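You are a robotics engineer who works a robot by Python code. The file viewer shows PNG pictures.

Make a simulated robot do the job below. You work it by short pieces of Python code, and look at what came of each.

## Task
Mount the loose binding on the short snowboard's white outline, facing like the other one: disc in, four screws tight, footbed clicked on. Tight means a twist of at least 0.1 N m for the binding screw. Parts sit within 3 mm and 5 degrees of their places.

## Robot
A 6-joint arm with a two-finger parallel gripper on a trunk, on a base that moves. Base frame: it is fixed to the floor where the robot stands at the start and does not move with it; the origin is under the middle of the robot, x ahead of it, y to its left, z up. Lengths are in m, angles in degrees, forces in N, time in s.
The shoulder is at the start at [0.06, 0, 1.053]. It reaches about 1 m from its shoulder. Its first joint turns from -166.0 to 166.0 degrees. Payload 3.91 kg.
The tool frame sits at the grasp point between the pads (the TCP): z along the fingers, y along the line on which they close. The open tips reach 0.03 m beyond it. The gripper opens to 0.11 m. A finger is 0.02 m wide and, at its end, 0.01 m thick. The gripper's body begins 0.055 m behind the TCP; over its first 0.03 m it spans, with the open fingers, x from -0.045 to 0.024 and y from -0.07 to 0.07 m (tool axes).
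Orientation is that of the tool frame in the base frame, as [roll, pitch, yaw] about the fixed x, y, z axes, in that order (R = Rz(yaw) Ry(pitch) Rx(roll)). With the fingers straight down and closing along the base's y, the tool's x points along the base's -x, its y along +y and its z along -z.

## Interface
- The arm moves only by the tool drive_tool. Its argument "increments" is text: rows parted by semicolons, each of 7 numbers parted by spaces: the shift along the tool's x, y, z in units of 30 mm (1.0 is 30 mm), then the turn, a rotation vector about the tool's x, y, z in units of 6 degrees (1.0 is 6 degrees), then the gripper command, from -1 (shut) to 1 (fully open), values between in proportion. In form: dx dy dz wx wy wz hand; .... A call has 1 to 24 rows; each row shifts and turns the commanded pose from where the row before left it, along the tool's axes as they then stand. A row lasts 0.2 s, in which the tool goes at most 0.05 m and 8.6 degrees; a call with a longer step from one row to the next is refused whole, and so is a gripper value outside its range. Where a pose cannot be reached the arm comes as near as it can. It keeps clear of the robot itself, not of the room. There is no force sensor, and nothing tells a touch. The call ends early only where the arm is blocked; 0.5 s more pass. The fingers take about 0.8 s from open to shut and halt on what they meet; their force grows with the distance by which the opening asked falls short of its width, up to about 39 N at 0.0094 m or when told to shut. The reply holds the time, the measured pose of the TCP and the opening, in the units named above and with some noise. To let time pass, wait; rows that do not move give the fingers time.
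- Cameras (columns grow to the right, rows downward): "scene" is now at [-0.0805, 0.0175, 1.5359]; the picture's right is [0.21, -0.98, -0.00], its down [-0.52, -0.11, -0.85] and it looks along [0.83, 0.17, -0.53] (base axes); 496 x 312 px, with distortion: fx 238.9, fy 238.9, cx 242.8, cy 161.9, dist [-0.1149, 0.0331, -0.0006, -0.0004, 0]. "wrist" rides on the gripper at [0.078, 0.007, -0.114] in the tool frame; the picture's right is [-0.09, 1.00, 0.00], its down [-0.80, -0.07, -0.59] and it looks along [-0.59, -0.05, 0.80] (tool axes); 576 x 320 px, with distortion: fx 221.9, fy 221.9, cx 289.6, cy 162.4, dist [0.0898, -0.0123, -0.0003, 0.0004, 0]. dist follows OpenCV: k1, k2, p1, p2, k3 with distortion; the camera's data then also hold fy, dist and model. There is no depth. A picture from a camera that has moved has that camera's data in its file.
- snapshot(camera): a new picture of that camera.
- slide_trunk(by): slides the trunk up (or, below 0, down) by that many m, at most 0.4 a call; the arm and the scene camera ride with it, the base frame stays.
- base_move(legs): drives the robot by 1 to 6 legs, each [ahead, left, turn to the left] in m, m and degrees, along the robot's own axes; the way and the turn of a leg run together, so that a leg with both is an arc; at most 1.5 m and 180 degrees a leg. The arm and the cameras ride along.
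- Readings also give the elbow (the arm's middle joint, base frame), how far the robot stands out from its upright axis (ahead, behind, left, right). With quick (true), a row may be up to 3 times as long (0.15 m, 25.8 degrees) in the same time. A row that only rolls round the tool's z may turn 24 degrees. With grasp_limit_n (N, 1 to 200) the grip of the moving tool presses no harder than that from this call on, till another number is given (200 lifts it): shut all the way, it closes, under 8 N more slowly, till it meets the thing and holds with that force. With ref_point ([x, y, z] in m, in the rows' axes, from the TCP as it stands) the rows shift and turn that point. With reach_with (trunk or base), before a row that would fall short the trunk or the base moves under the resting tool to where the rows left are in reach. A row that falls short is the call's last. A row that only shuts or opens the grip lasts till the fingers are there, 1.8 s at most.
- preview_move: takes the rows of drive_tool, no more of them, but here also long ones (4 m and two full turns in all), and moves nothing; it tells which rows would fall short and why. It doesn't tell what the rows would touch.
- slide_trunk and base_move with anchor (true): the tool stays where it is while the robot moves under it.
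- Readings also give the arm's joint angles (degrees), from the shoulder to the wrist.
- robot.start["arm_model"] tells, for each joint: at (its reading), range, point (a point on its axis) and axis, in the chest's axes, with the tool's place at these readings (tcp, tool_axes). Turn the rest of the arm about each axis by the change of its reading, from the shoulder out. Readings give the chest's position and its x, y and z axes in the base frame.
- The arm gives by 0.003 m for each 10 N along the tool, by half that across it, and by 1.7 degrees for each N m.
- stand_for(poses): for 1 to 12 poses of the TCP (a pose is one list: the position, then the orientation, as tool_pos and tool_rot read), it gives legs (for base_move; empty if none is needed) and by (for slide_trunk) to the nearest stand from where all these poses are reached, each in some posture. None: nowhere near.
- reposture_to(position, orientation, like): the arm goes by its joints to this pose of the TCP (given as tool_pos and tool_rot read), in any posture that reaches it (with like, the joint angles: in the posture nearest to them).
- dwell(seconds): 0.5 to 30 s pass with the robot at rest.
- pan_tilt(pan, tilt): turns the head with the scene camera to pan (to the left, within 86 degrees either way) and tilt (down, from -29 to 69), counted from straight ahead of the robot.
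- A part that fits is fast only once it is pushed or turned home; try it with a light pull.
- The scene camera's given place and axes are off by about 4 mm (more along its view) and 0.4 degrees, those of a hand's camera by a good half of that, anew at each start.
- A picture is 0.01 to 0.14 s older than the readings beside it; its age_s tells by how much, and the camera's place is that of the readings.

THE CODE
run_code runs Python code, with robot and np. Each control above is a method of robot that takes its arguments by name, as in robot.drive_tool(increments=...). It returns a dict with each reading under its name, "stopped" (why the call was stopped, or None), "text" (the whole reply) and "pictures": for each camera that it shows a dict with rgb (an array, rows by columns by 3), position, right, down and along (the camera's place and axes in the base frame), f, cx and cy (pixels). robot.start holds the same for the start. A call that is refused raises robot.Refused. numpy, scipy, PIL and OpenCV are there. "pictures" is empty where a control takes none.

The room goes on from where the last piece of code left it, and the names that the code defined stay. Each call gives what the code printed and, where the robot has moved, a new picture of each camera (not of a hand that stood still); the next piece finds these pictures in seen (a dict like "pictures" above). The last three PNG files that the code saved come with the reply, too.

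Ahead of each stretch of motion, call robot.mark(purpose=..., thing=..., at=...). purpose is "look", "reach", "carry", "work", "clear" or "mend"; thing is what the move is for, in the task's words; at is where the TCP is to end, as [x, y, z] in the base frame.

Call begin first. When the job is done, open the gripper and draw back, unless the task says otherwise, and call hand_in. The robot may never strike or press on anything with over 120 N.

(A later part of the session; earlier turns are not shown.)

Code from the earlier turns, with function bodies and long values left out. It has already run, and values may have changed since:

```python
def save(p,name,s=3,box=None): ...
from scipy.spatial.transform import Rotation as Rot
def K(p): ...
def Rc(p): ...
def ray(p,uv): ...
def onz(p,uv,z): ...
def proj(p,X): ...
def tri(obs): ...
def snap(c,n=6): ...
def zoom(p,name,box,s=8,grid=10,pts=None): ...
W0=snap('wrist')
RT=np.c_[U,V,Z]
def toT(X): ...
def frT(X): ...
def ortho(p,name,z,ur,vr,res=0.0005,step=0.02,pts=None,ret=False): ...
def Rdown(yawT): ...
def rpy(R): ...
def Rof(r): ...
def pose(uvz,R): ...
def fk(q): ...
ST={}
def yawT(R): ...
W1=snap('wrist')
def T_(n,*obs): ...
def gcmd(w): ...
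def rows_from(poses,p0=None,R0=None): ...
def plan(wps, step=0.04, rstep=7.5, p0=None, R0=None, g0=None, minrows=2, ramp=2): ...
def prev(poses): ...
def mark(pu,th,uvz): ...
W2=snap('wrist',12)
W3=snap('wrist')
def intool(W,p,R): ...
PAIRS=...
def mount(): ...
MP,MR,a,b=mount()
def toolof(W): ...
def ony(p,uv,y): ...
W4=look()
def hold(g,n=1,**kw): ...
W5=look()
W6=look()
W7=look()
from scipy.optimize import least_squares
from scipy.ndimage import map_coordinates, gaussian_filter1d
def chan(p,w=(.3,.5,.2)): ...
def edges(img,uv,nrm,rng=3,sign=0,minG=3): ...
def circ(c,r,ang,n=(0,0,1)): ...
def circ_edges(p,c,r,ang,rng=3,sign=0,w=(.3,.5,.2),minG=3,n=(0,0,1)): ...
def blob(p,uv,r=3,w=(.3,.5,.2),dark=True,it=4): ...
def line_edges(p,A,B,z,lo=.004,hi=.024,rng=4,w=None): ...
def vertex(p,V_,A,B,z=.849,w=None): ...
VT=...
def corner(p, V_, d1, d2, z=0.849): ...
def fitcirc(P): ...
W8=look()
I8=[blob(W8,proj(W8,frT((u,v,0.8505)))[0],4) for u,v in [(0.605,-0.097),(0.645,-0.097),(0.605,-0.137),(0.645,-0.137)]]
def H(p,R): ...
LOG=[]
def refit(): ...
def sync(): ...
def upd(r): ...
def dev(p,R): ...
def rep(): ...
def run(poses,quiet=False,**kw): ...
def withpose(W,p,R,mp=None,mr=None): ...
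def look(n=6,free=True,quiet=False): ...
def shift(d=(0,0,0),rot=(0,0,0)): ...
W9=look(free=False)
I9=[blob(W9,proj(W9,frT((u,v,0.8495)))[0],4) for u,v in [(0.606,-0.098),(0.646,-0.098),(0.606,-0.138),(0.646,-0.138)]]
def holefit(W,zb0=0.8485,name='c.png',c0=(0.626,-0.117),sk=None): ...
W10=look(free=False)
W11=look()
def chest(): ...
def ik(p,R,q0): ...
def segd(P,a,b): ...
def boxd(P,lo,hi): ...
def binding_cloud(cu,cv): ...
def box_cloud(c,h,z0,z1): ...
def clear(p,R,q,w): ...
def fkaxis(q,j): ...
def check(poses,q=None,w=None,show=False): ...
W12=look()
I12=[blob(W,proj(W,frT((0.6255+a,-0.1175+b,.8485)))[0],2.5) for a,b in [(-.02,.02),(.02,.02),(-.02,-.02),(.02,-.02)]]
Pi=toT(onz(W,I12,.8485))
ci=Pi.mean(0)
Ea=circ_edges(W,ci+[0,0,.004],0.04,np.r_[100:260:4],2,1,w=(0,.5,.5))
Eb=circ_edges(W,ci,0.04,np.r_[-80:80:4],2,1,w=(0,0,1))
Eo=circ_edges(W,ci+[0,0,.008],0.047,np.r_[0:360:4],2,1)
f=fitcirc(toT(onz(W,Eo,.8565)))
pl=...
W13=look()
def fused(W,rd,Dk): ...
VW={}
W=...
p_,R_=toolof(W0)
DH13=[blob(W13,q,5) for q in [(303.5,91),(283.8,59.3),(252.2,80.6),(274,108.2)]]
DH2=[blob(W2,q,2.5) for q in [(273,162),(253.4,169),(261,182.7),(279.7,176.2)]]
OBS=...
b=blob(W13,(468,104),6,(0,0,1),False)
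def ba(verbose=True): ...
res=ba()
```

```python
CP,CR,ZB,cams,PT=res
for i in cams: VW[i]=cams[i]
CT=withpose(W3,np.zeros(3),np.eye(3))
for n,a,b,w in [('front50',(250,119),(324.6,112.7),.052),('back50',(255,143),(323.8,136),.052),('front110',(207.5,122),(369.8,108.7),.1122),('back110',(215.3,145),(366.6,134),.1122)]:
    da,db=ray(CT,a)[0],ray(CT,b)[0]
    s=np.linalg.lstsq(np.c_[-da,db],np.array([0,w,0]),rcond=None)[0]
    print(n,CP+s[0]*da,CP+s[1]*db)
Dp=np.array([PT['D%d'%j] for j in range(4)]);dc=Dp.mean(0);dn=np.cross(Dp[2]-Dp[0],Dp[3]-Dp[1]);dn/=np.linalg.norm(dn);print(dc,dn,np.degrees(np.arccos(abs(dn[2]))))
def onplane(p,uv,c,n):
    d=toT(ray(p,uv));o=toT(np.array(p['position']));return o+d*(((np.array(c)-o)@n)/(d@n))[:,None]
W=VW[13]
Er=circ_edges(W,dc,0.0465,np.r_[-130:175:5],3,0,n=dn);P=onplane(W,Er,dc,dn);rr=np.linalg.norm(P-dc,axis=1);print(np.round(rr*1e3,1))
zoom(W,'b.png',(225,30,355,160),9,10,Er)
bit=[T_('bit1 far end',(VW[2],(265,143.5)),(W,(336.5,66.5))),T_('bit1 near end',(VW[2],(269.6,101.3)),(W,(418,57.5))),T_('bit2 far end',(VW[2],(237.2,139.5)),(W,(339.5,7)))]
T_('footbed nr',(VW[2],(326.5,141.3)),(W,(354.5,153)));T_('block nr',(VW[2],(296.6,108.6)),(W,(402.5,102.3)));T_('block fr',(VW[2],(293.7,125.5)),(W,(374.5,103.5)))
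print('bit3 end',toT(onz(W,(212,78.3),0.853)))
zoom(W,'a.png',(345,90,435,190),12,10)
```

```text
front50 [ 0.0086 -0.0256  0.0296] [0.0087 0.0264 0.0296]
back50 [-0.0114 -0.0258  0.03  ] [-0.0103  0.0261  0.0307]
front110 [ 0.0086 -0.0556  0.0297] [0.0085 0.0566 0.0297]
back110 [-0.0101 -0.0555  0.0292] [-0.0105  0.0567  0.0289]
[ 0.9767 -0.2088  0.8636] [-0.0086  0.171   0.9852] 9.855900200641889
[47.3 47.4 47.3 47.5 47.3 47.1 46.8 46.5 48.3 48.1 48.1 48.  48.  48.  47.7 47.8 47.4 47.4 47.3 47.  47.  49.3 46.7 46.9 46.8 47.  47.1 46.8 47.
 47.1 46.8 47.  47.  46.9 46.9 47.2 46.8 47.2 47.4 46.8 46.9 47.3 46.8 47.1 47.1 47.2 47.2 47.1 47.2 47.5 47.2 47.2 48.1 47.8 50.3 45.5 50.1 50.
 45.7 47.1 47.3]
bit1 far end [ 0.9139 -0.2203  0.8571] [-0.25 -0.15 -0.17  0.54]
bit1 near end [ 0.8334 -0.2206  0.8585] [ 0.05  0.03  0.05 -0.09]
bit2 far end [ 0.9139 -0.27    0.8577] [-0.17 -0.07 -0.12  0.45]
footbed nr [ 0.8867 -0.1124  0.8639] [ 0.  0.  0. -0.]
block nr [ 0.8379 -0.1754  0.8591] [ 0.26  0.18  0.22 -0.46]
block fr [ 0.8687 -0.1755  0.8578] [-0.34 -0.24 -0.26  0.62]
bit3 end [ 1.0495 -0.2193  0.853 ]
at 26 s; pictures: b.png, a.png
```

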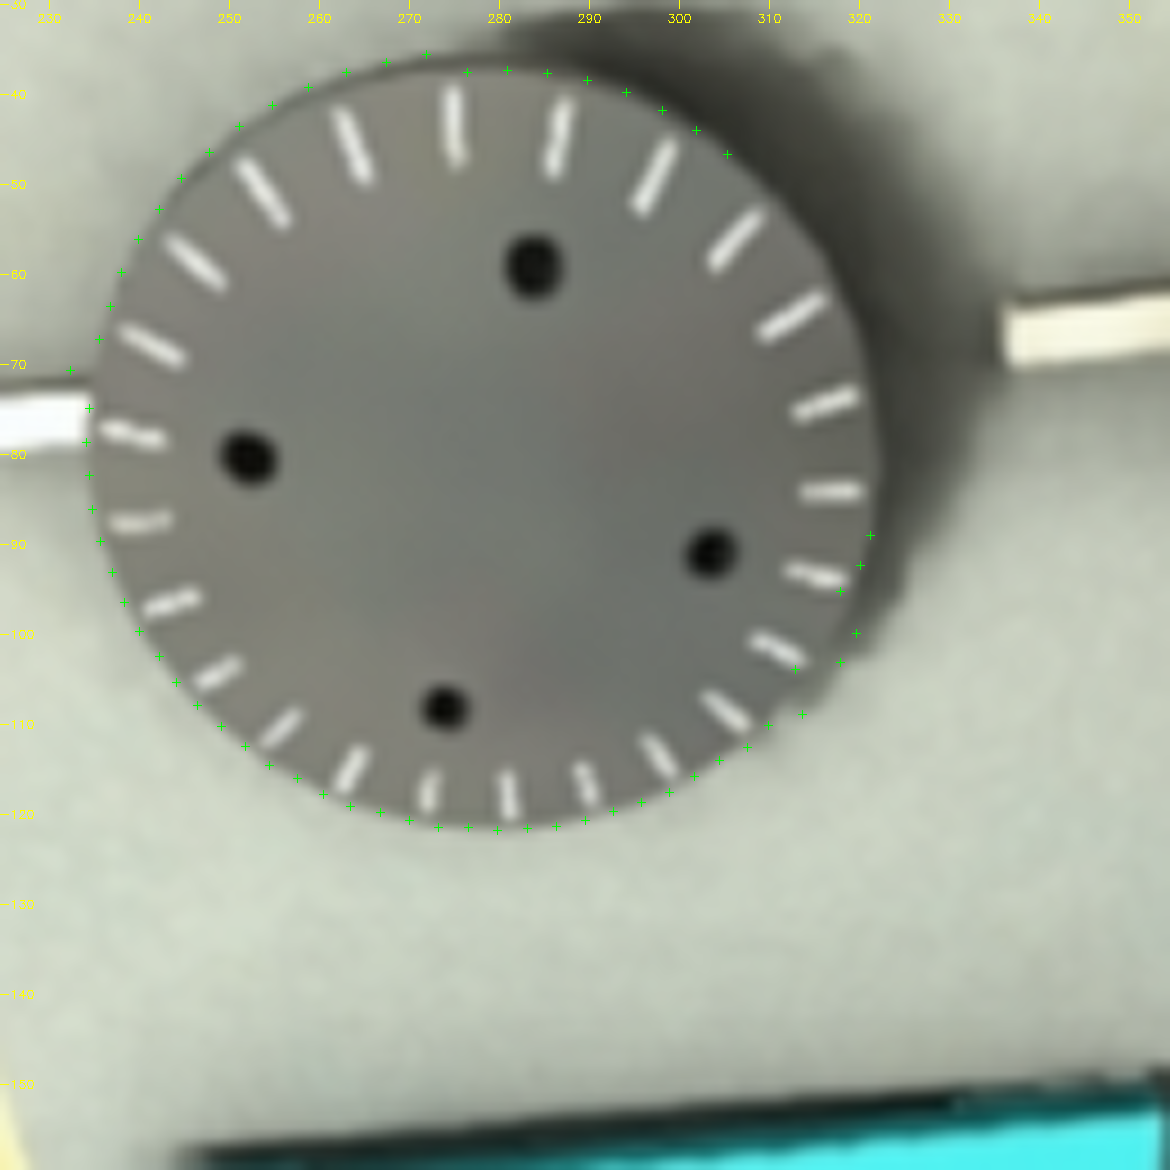

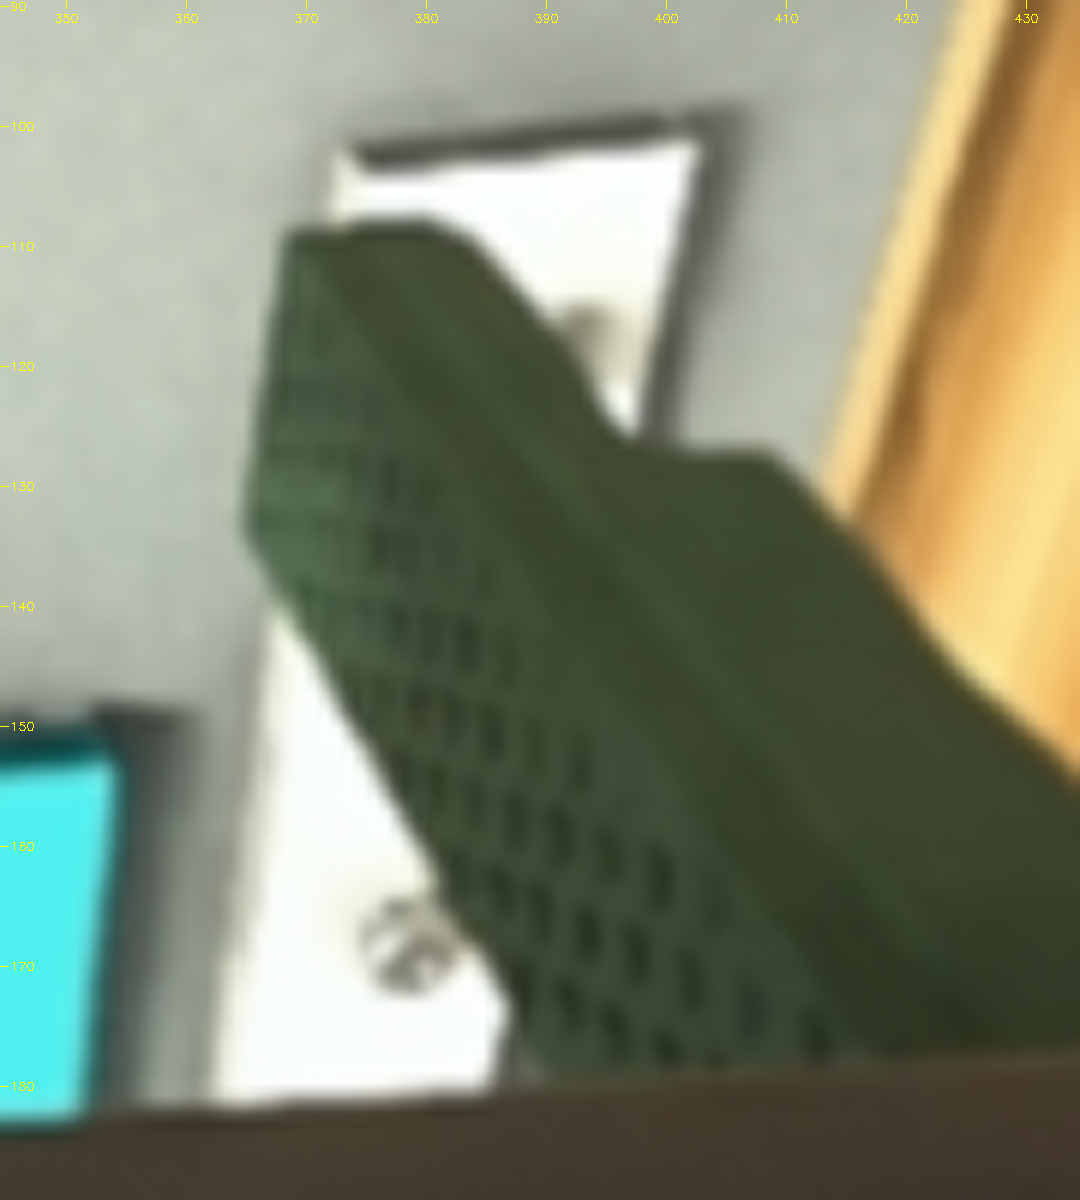

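```python
CP=CP+np.array([0.0005,-0.0003,0.0002])
def Rn(nrm,yaw):
    # tool z against the normal (table axes), x toward yaw
    z=-frT(nrm);z/=np.linalg.norm(z);x=Rdown(yaw)[:,0];x=x-z*(x@z);x/=np.linalg.norm(x);return np.c_[x,np.cross(z,x),z]
Rg=Rn(dn,270);g_=dc+dn*(0.030-0.003)
pl=plan([(g_+dn*0.045,Rg,1.0),(g_+dn*0.018,Rg,1.0)],step=0.028)
check(pl);prev(pl);r=run(pl)
W14=look();save(W14,'a.png',3)
SQ=np.array([[-.02,-.02,0],[.02,-.02,0],[.02,.02,0],[-.02,.02,0]])
def discpose(W,c0,n0,ang0,r=7,name=None,ticks=True,use=(0,1,2,3),rim=None):
    # c0,n0 in table axes; ang0: direction of the square's side
    def Rd(n,a):
        n=np.array(n)/np.linalg.norm(n);x=np.array([np.cos(np.radians(a)),np.sin(np.radians(a)),0]);x=x-n*(x@n);x/=np.linalg.norm(x);return np.c_[x,np.cross(n,x),n]
    R0=Rd(n0,ang0);c0=np.array(c0);M=SQ[list(use)]
    uv=[blob(W,q,r) for q in proj(W,frT(c0+M@R0.T))]
    def mk(x): return c0+x[:3]*1e-3,Rot.from_rotvec(np.radians(x[3:])).as_matrix()@R0
    def f(x,M,uv,wt=1):
        c,R=mk(x);return np.r_[((proj(W,frT(c+M@R.T))-uv)).ravel()/.15,x[3:5]/1.0]
    s=least_squares(f,np.zeros(6),args=(M,np.array(uv)));c,R=mk(s.x)
    print('disc',c,'n',R[:,2],'ang %.2f'%np.degrees(np.arctan2(R[1,0],R[0,0])),'res',np.round(s.fun*.15,2))
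    if name:
        q=proj(W,frT(c))[0].astype(int);zoom(W,name,(max(q[0]-85,0),max(q[1]-70,0),q[0]+85,q[1]+60),8,10,np.r_[uv,proj(W,frT(circ(c,.047,np.r_[0:360:10],R[:,2])))])
    return c,R,uv
a0=np.degrees(np.arctan2(*(Dp[2]+Dp[3]-Dp[0]-Dp[1])[[1,0]]));print(a0)
c,Rd_,uv=discpose(W14,dc,dn,a0,name='b.png')
print('in tool',W14['tR'].T@(frT(c)-W14['tp']),W14['tR'].T@frT(Rd_[:,2]))
```

```text
clearance {'bind': ('fore', 0.024, 4), 'other': ('fore', 0.299, 4), 'green': ('cam', 0.098, 0), 'yellow': ('cam', 0.113, 0)} end q [-10.2  73.1   0.   29.5 -10.1  76.8 -89.3]
every row is in reach
t 27.9 cmd [ 0.9763 -0.2011  0.9079] yaw -90.1 read-cmd [ 0.6  2.3 -0.3] [ 0.34  0.   -0.01] open 0.1076 q [-10.3, 73.2, 0.0, 29.0, -9.9, 77.1, -89.2] stopped None
  cam-cmd [ 0.3  1.2 -0.7] [ 0.24 -0.06  0.1 ] fused [ 0.9766 -0.1999  0.9076]
26.84210050054141
disc [ 0.9764 -0.2091  0.8629] n [0.0018 0.1734 0.9848] ang 26.98 res [ 0.07  0.14 -0.13 -0.15  0.14  0.14 -0.08 -0.13 -0.02  0.11]
in tool [0.0015 0.0007 0.0456] [-0.0069 -0.0111 -0.9999]
at 28 s; pictures: scene, wrist, a.png, b.png
```

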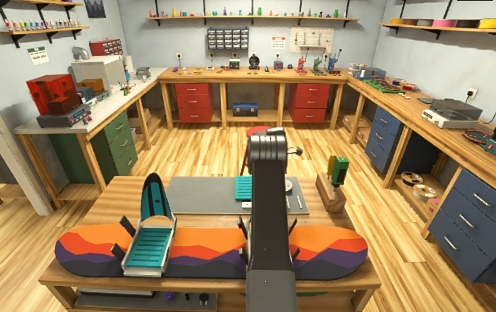

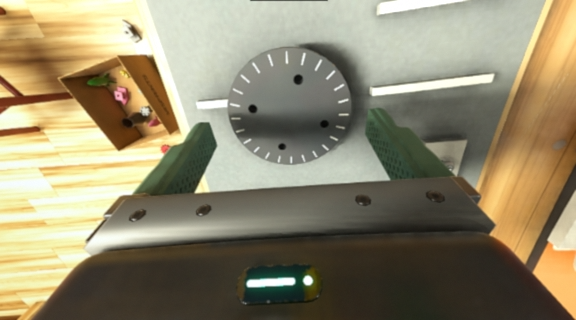

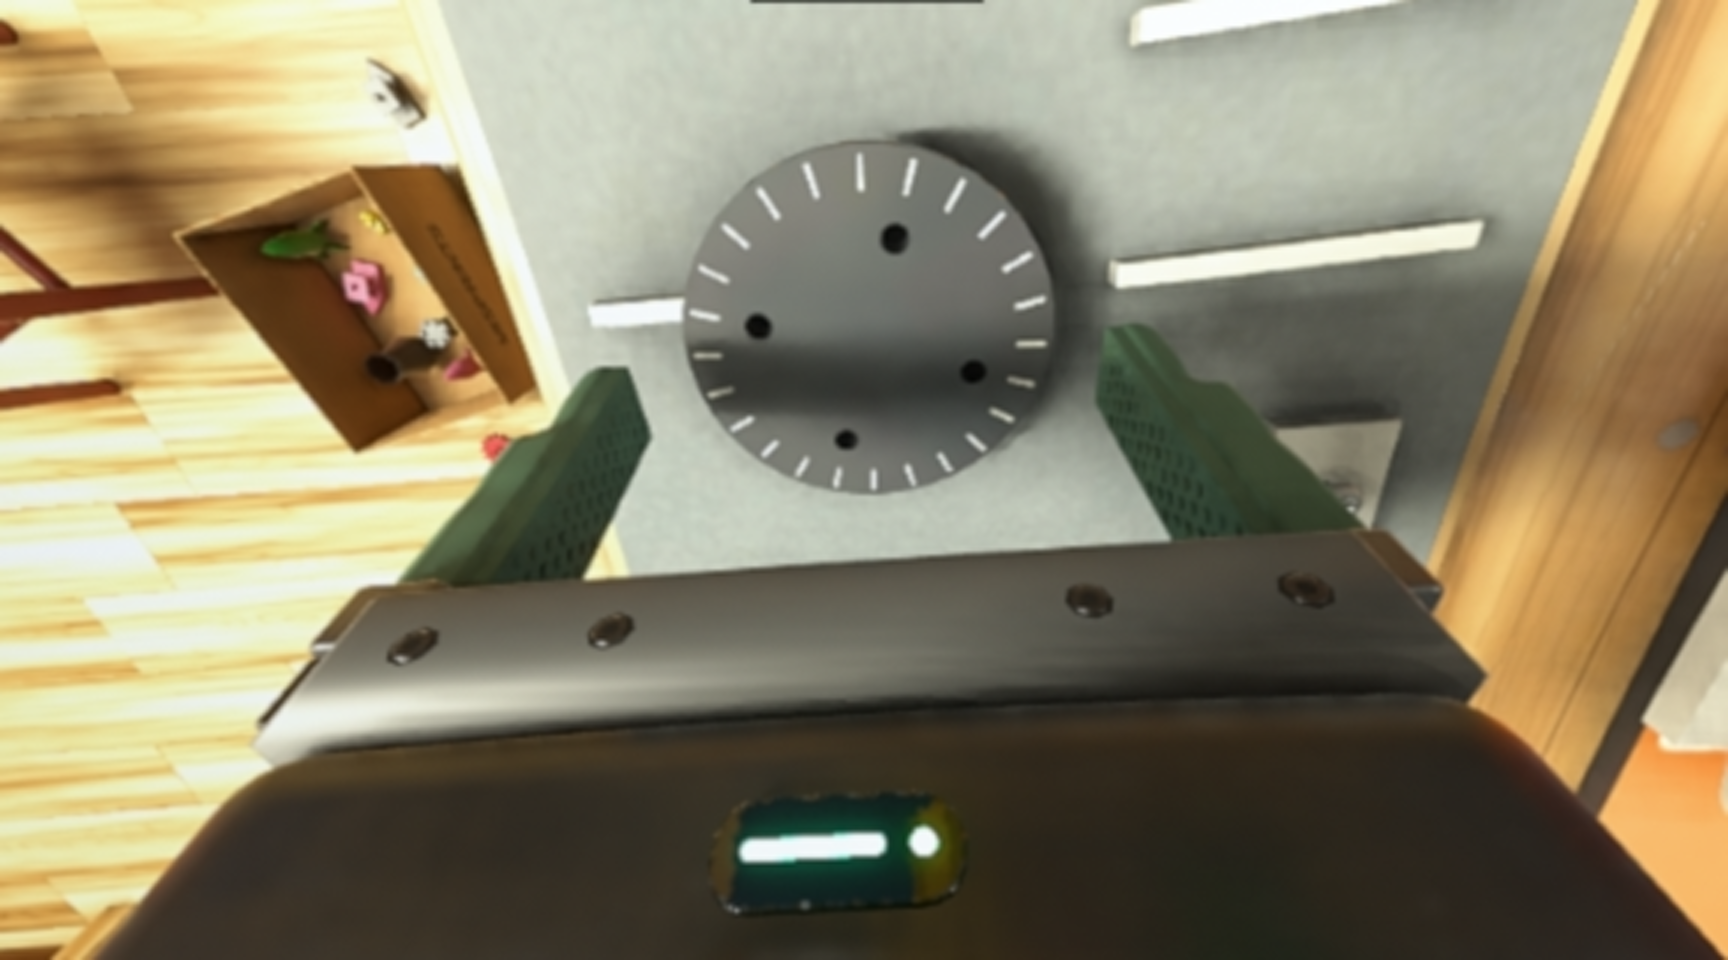

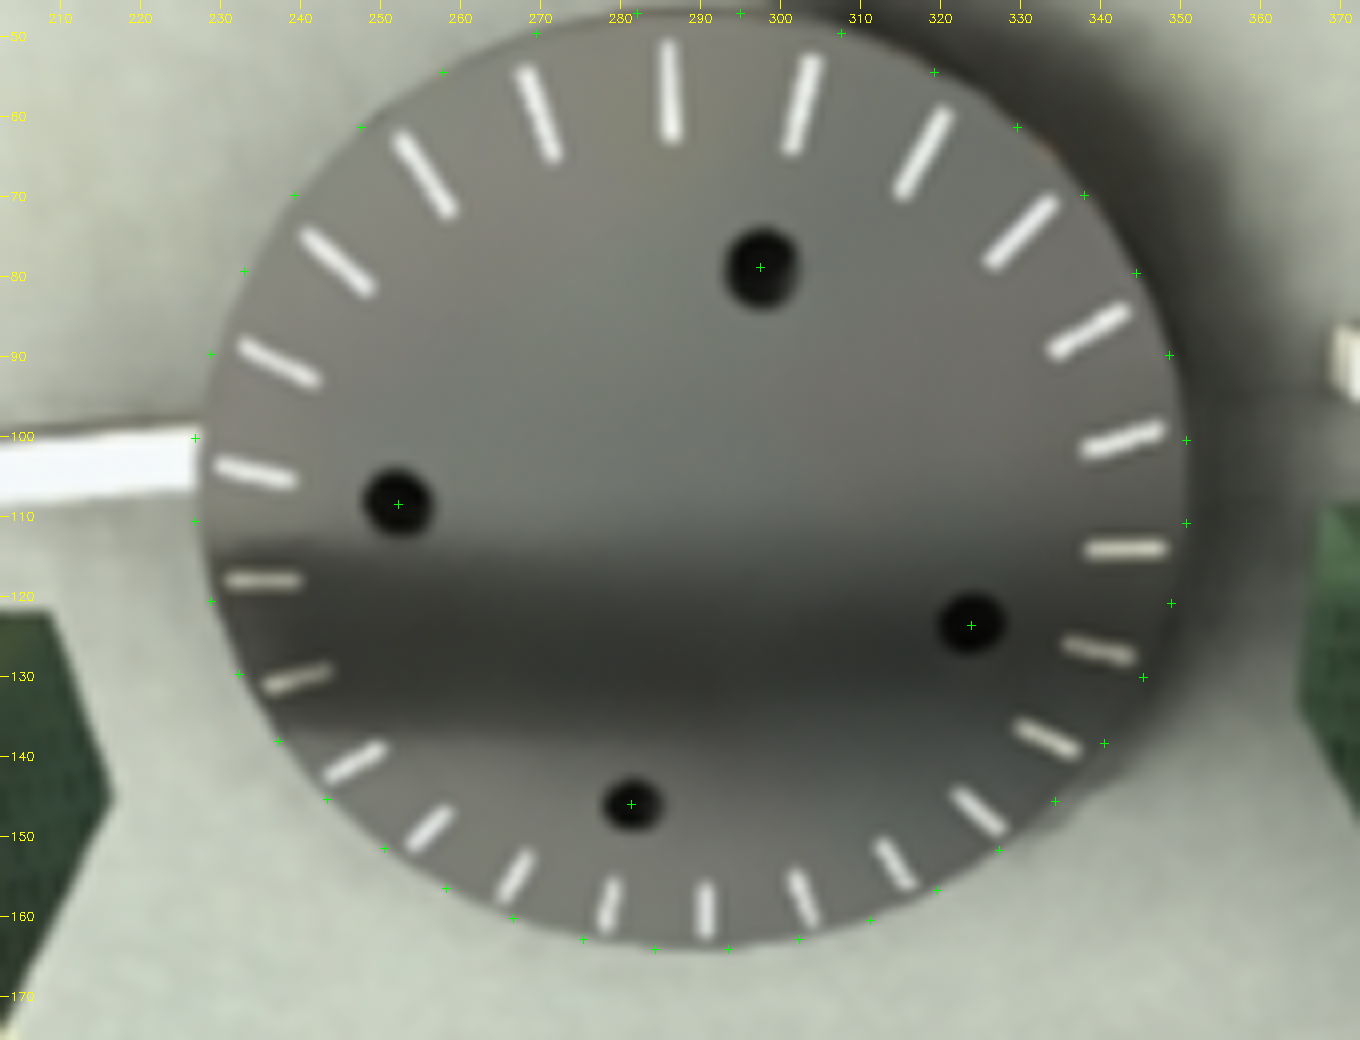

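```python
print(ST['r']['trunk travel left (down, up)'])
r=upd(robot.slide_trunk(by=0.065,anchor=True));print(r['text']);rep()
W15=look(free=False)
c,Rd_,uv=discpose(W15,c,Rd_[:,2],27)
dt=W15['tR'].T@(frT(c)-W15['tp']);print('in tool',dt,W15['tR'].T@frT(Rd_[:,2]))
check([(ST['p']+ST['R']@np.array([0,0,0.0186]),ST['R'],1.0)])
```

```text
[-0.468, 0.072]
clock: 29.5
tool_pos: [0.9974, 0.0076, 0.9087]
tool_rot: [-179.5, -9.5, -78.2]
opening: 0.1076
joint angles: [-10.4, 77.6, 0.0, 30.1, -10.1, 71.7, -88.2]
elbow: [0.6481, 0.0389, 1.2612]
trunk travel left (down, up): [-0.533, 0.007]
robot x, y, heading: [0.1841, -0.0314, 0.3]
stands out: [0.881, 0.28, 0.28, 0.28]
chest position: [0.1877, -0.0309, 1.1172]
chest axes: [[1.0, 0.0014, -0.0023], [-0.0014, 1.0, -0.0004], [0.0023, 0.0004, 1.0]]
head pan, tilt: [11.9, 32.2]
t 29.5 cmd [ 0.9763 -0.2011  0.9079] yaw -90.1 read-cmd [1.2 2.9 0.8] [ 0.34  0.   -0.01] open 0.1076 q [-10.4, 77.6, 0.0, 30.1, -10.1, 71.7, -88.2] stopped None
  cam-cmd [ 1.3  1.4 -0.7] [ 0.22 -0.07  0.03] fused [ 0.9776 -0.199   0.908 ]
disc [ 0.9771 -0.2088  0.8646] n [0.0138 0.1722 0.985 ] ang 26.85 res [ 0.05  0.26 -0.14 -0.24  0.1   0.21  0.   -0.24  0.01  0.12]
in tool [0.0025 0.0009 0.0444] [-0.006  -0.0231 -0.9997]
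clearance {'bind': ('fore', 0.025, 0), 'other': ('fore', 0.306, 0), 'green': ('cam', 0.114, 0), 'yellow': ('cam', 0.116, 0)} end q [ -9.9  79.4   0.   29.5 -10.4  70.5 -88.4]
at 29 s; pictures: scene, wrist
```

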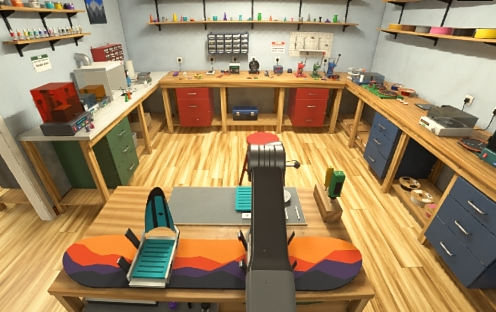

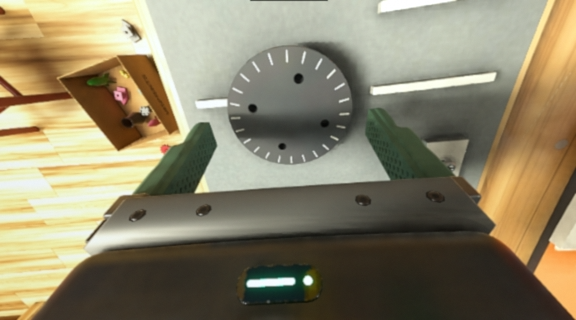

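```python
def visible(W,X,w=None):
    # not hidden by fingers or hand body
    w=W['open'] if w is None else w;out=[]
    for x in frT(X):
        b=W['tR'].T@(x-W['tp']);P=CP+np.linspace(.2,.995,60)[:,None]*(b-CP)
        d=np.minimum(boxd(P,(-.012,w/2,-.055),(.012,w/2+.012,.03)),boxd(P,(-.012,-w/2-.012,-.055),(.012,-w/2,.03)))
        d=np.minimum(d,np.minimum(boxd(P,(-.012,w/2,-.055),(.012,w/2+.019,.012)),boxd(P,(-.012,-w/2-.019,-.055),(.012,-w/2,.012))))
        uv=proj(W,x)[0];lim=193-(uv[0]-130)*0.048
        out.append(d.min()>.002 and uv[1]<lim-4 and 5<uv[0]<570 and uv[1]>5)
    return np.array(out)
def discfit(W,c0,R0,name=None,rt=None,hide=()):
    an=np.radians(np.r_[0:360:15]);U_=np.c_[np.cos(an),np.sin(an),0*an];c,R=np.array(c0),R0.copy();r_=rt or .0415
    for it in range(3):
        sc=222/np.linalg.norm(W['position']-frT(c))
        mh=visible(W,c+SQ@R.T);mh[list(hide)]=False;mt=visible(W,c+(U_*r_)@R.T)
        uh=np.array([blob(W,q,.0048*sc) for q in proj(W,frT(c+SQ[mh]@R.T))]).reshape(-1,2) if mh.any() else np.zeros((0,2))
        ut=np.array([blob(W,q,.0052*sc,dark=False) for q in proj(W,frT(c+(U_[mt]*r_)@R.T))])
        def mk(x): return c+x[:3]*1e-3,Rot.from_rotvec(np.radians(x[3:6])).as_matrix()@R,(rt or r_+x[6]*1e-3)
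        def f(x):
            cc,RR,r=mk(x);return np.r_[(proj(W,frT(cc+SQ[mh]@RR.T))-uh).ravel()/.15 if mh.any() else [],(proj(W,frT(cc+(U_[mt]*r)@RR.T))-ut).ravel()/.2,x[6]*.01]
        s=least_squares(f,np.zeros(7),loss='cauchy');c,R,r_=mk(s.x)
    print('disc',c,'n',R[:,2],'ang %.2f'%np.degrees(np.arctan2(R[1,0],R[0,0])),'rt %.5f'%r_,'med res',np.round(np.median(np.abs(s.fun))*.2,2),len(uh),len(ut))
    print('  in tool',W['tR'].T@(frT(c)-W['tp']),W['tR'].T@frT(R[:,2]))
    if name:
        q=proj(W,frT(c))[0].astype(int);zoom(W,name,(max(q[0]-90,0),max(q[1]-75,0),q[0]+90,q[1]+60),8,10,np.r_[uh,ut,proj(W,frT(circ(c,.047,np.r_[0:360:10],R[:,2])))])
    return c,R
for W in (VW[13],W14,W15): c2,R2=discfit(W,c,Rd_,'b.png')
```

```text
disc [ 0.9767 -0.2088  0.864 ] n [-0.0007  0.1779  0.9841] ang 26.91 rt 0.04174 med res 0.22 4 24
  in tool [-0.0028 -0.0106  0.1311] [-0.177  -0.0021 -0.9842]
disc [ 0.9763 -0.2089  0.8629] n [-0.0021  0.1678  0.9858] ang 27.01 rt 0.04160 med res 0.19 4 24
  in tool [0.0014 0.0008 0.0455] [-0.0012 -0.0072 -1.    ]
disc [ 0.977  -0.2086  0.8645] n [-0.0039  0.1595  0.9872] ang 26.98 rt 0.04163 med res 0.35 4 24
  in tool [0.0023 0.001  0.0444] [ 0.007  -0.0055 -1.    ]
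at 29 s; pictures: b.png
```

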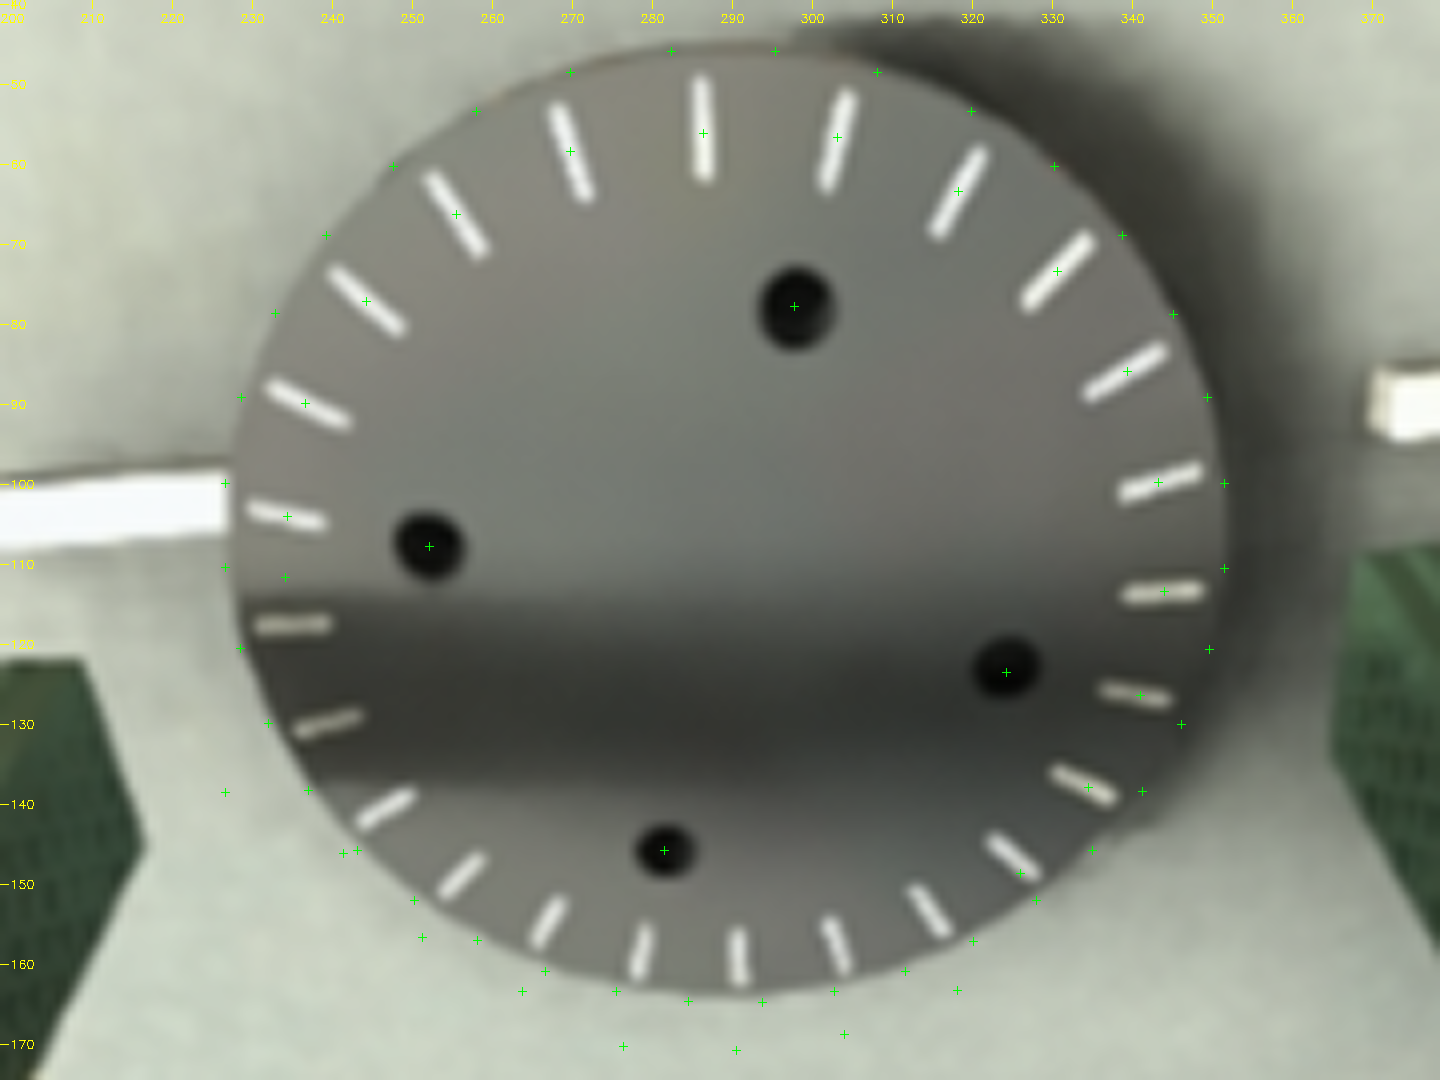

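```python
def samp(W,X,w=(.3,.5,.2)):
    uv=proj(W,frT(X.reshape(-1,3)));return map_coordinates(chan(W,w),[uv[:,1],uv[:,0]],order=1,mode='nearest').reshape(X.shape[:-1])
def tickpt(W,c,R,a):
    e=R@np.array([np.cos(a),np.sin(a),0]);t=R@np.array([-np.sin(a),np.cos(a),0])
    rs=np.linspace(.0355,.0465,45);ts=np.linspace(-.004,.004,33)
    v=samp(W,c+rs[:,None,None]*e+ts[None,:,None]*t)
    bg=v[:,:3].mean(1)[:,None]*np.linspace(1,0,33)+v[:,-3:].mean(1)[:,None]*np.linspace(0,1,33);v=v-bg
    wv=np.clip(v-v.max()*.4,0,None)
    if wv.sum()<=0: return [np.nan]*2
    return proj(W,frT(c+(wv.sum(1)@rs)/wv.sum()*e+(wv.sum(0)@ts)/wv.sum()*t))[0]
def holept(W,X,R,rad=.0048):
    g=np.linspace(-rad,rad,33);a,b=np.meshgrid(g,g);m=a*a+b*b<=rad*rad
    for it in range(3):
        v=samp(W,X+a[m][:,None]*R[:,0]+b[m][:,None]*R[:,1]);lo,hi=np.percentile(v,[10,75]);wv=np.clip(((lo+hi)/2-v)/(hi-lo+1e-6)*4+.5,0,1)
        X=X+(wv@a[m])/wv.sum()*R[:,0]+(wv@b[m])/wv.sum()*R[:,1]
    return proj(W,frT(X))[0]
def discfit(W,c0,R0,name=None,rt=None,hide=()):
    an=np.radians(np.r_[0:360:15]);U_=np.c_[np.cos(an),np.sin(an),0*an];c,R=np.array(c0),R0.copy();r_=rt or .0415
    for it in range(3):
        mh=visible(W,c+SQ@R.T);mh[list(hide)]=False;mt=visible(W,c+(U_*r_)@R.T)
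        uh=np.array([holept(W,X,R) for X in c+SQ[mh]@R.T]).reshape(-1,2)
        ut=np.array([tickpt(W,c,R,a) for a in an[mt]]);ok=~np.isnan(ut[:,0]);ut=ut[ok];Ut=U_[mt][ok]
        def mk(x): return c+x[:3]*1e-3,Rot.from_rotvec(np.radians(x[3:6])).as_matrix()@R,(rt or r_+x[6]*1e-3)
        def f(x):
            cc,RR,r=mk(x);return np.r_[(proj(W,frT(cc+SQ[mh]@RR.T))-uh).ravel()/.15 if mh.any() else [],(proj(W,frT(cc+(Ut*r)@RR.T))-ut).ravel()/.2,x[6]*.01]
        s=least_squares(f,np.zeros(7),loss='cauchy');c,R,r_=mk(s.x)
    print('disc',c,'n',R[:,2],'ang %.2f'%np.degrees(np.arctan2(R[1,0],R[0,0])),'rt %.5f'%r_,'med res',np.round(np.median(np.abs(s.fun))*.2,2),len(uh),len(ut))
    print('  in tool',W['tR'].T@(frT(c)-W['tp']),W['tR'].T@frT(R[:,2]))
    if name:
        q=proj(W,frT(c))[0].astype(int);zoom(W,name,(max(q[0]-90,0),max(q[1]-75,0),q[0]+90,q[1]+60),8,10,np.r_[uh,ut,proj(W,frT(circ(c,.047,np.r_[0:360:10],R[:,2])))])
    return c,R
for W in (VW[13],W14,W15): c2,R2=discfit(W,c,Rd_)
```

```text
disc [ 0.9766 -0.2088  0.8643] n [-0.0035  0.1737  0.9848] ang 26.88 rt 0.04164 med res 0.13 4 24
  in tool [-0.0028 -0.0106  0.1308] [-0.1728  0.0006 -0.985 ]
disc [ 0.9763 -0.2089  0.8629] n [-0.0031  0.1735  0.9848] ang 26.95 rt 0.04149 med res 0.09 4 24
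  in tool [0.0014 0.0008 0.0456] [-0.007  -0.0062 -1.    ]
disc [ 0.977  -0.2087  0.8644] n [-0.0031  0.1725  0.985 ] ang 26.93 rt 0.04150 med res 0.11 4 24
  in tool [0.0023 0.001  0.0446] [-0.0062 -0.0062 -1.    ]
at 29 s; pictures: none, as the robot has not moved
```

```python
def tmove(d=(0,0,0),rot=(0,0,0)):
    return toT(ST['p']+ST['R']@np.array(d,float)),ST['R']@Rot.from_rotvec(np.radians(rot)).as_matrix()
r=run(plan([(*tmove((0.0023,0.001,0.0178),(-0.3,0.3,0)),gcmd(0.104))],step=0.009))
W16=look(free=False);c,Rd_=discfit(W16,c2,R2,'b.png',rt=.0415)
```

```text
t 30.6 cmd [ 0.9755 -0.2064  0.8907] yaw -90.1 read-cmd [ 0.9  1.2 -0. ] [ 0.14 -0.09  0.  ] open 0.1039 q [-10.1, 79.1, 0.0, 30.0, -10.6, 70.5, -88.1] stopped None
  cam-cmd [ 0.7  1.8 -0.2] [ 0.15 -0.23  0.08] fused [ 0.9762 -0.2049  0.8906]
disc [ 0.9765 -0.2091  0.8638] n [-0.0053  0.1714  0.9852] ang 26.90 rt 0.04150 med res 0.11 4 24
  in tool [-0.0006 -0.0001  0.0272] [ 0.0022 -0.0012 -1.    ]
at 31 s; pictures: scene, wrist, b.png
```

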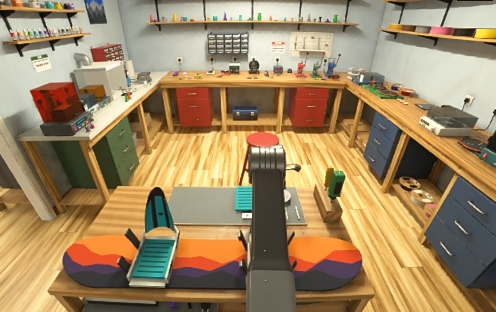

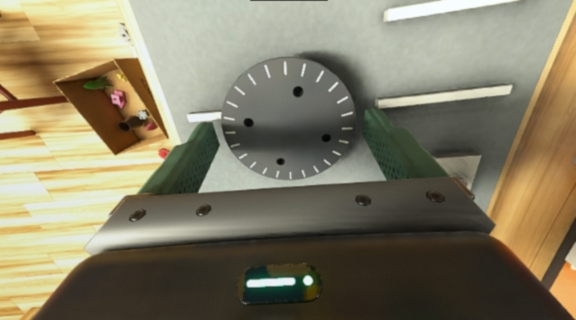

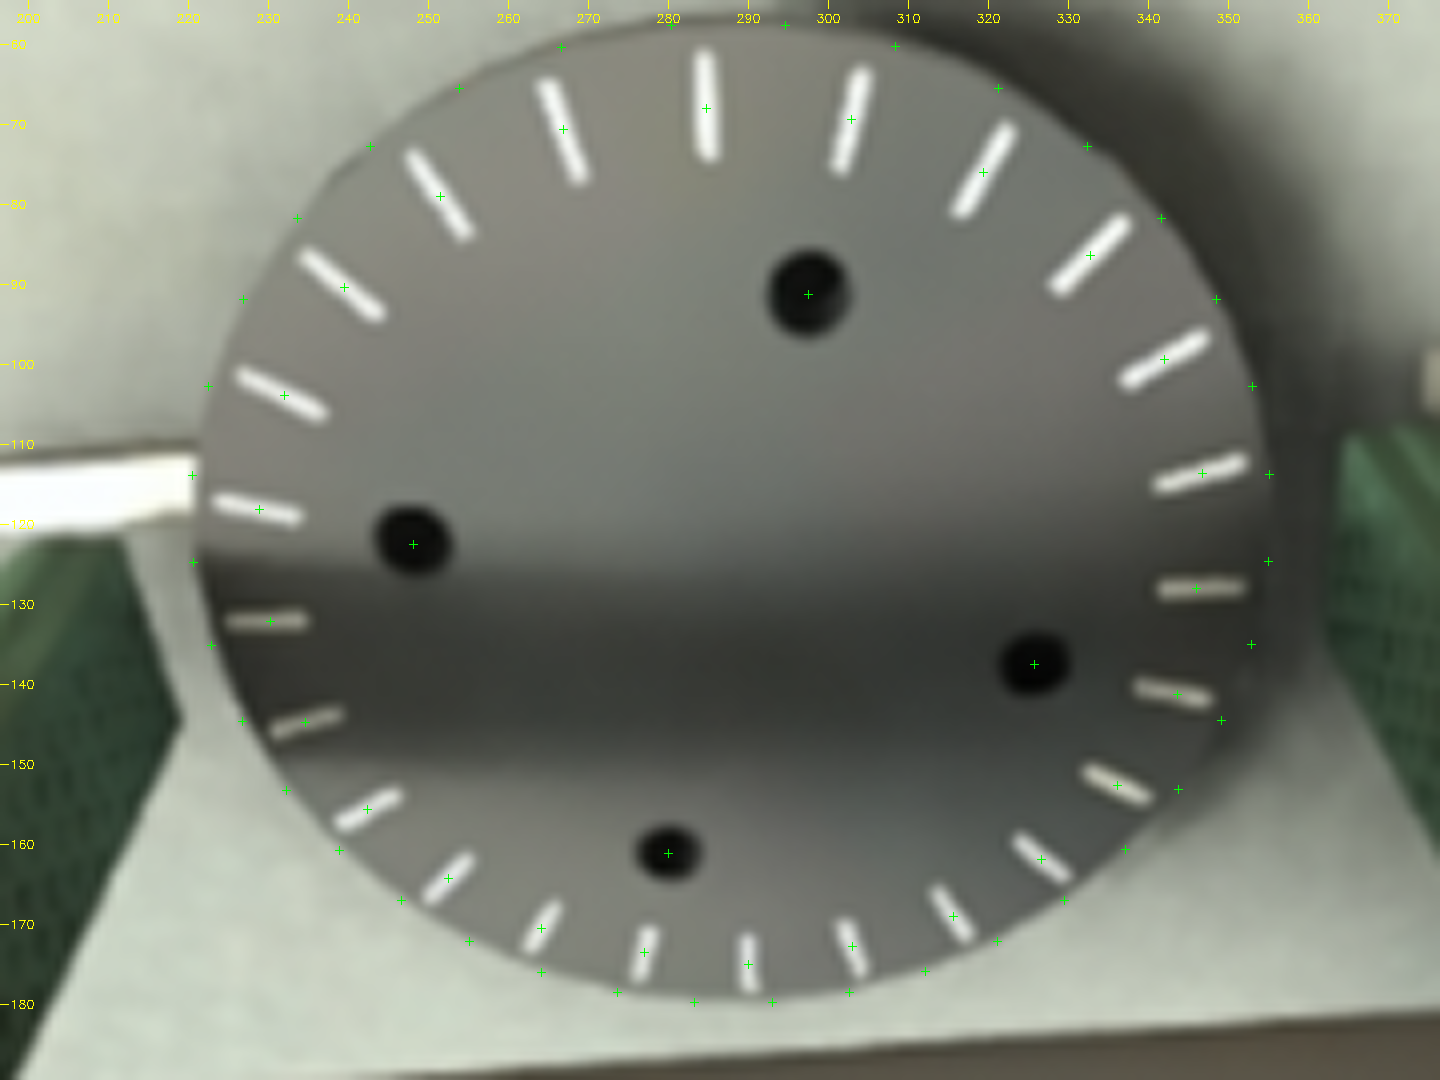

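```python
p_,R_=tmove((-0.0003,0,0.0005))
r=run([(frT(p_),R_,gcmd(0.104)),(frT(p_),R_,-1.0)],grasp_limit_n=20)
W17=look(free=False);c,Rd_=discfit(W17,c,Rd_,'b.png',rt=.0415)
```

```text
t 31.8 cmd [ 0.9755 -0.2062  0.8902] yaw -90.1 read-cmd [1.1 1.1 0.8] [ 0.14  0.01 -0.01] open 0.0927 q [-10.1, 79.2, 0.0, 29.6, -10.6, 70.9, -88.2] stopped None
  cam-cmd [1.1 2.  0.7] [0.12 0.02 0.01] fused [ 0.9766 -0.2047  0.8909]
disc [ 0.9764 -0.2089  0.8638] n [-0.0018  0.1731  0.9849] ang 27.00 rt 0.04150 med res 0.08 4 24
  in tool [-0.0006  0.0002  0.0275] [ 0.0009 -0.0012 -1.    ]
at 32 s; pictures: scene, wrist, b.png
```

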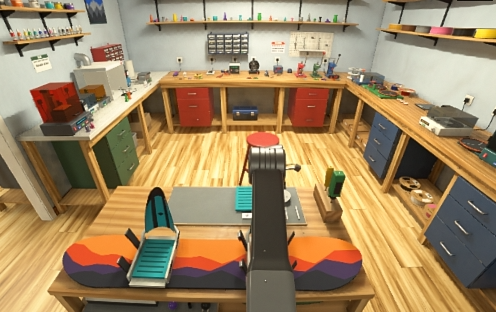

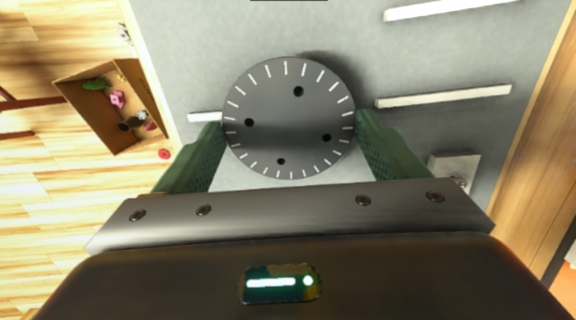

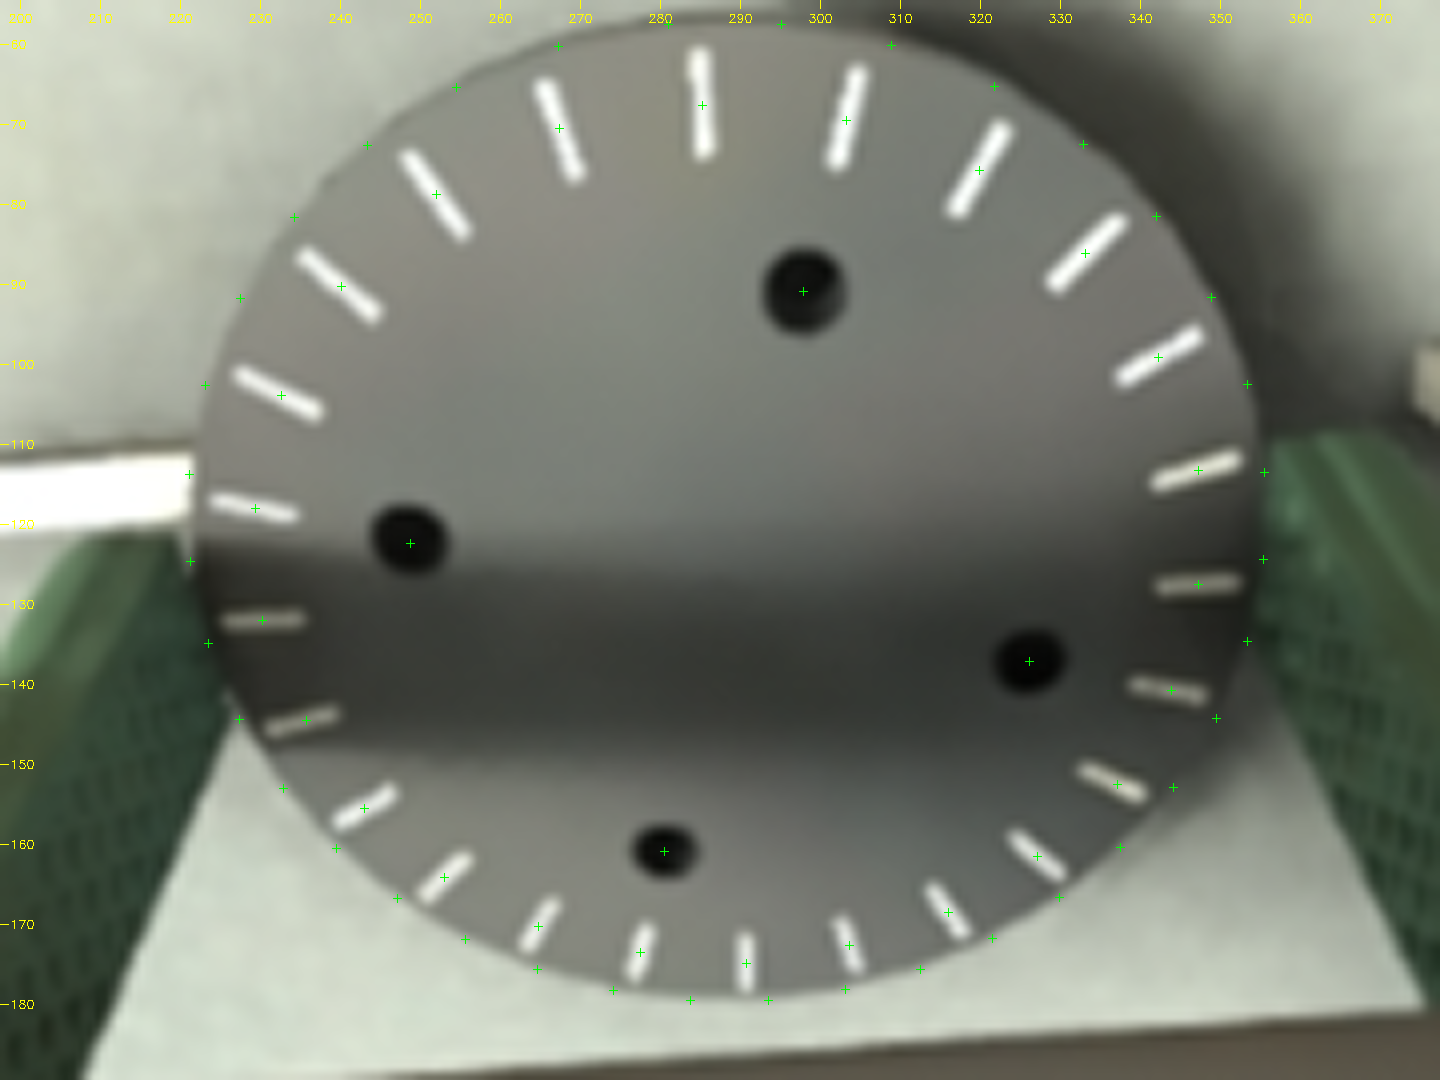

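```python
mark('carry','disc',(0.63,-0.116,0.888))
DT=W17['tR'].T@(frT(c)-W17['tp']);DR=W17['tR'].T@RT@Rd_
def heldfit(W,name='b.png'):
    global DT,DR
    c,R=discfit(W,toT(W['tp']+W['tR']@DT),RT.T@W['tR']@DR,name,rt=.0415)
    DT=W['tR'].T@(frT(c)-W['tp']);DR=W['tR'].T@RT@R;return c,R
r=run(plan([(shift((-0.002,0.002,0.022))[0],None,-1)],step=0.012))
W18=look(free=False);heldfit(W18);
```

```text
t 32.8 cmd [ 0.9735 -0.2042  0.9122] yaw -90.1 read-cmd [1.1 1.1 0.5] [ 0.14  0.01 -0.01] open 0.0927 q [-10.2, 77.1, 0.0, 30.5, -10.5, 72.1, -88.3] stopped None
  cam-cmd [0.2 1.  1. ] [0.12 0.   0.05] fused [ 0.9741 -0.2032  0.9129]
disc [ 0.9739 -0.2073  0.8858] n [-0.0015  0.171   0.9853] ang 27.04 rt 0.04150 med res 0.13 4 24
  in tool [-0.0006  0.0002  0.0274] [ 0.003  -0.0019 -1.    ]
at 33 s; pictures: scene, wrist, b.png
```

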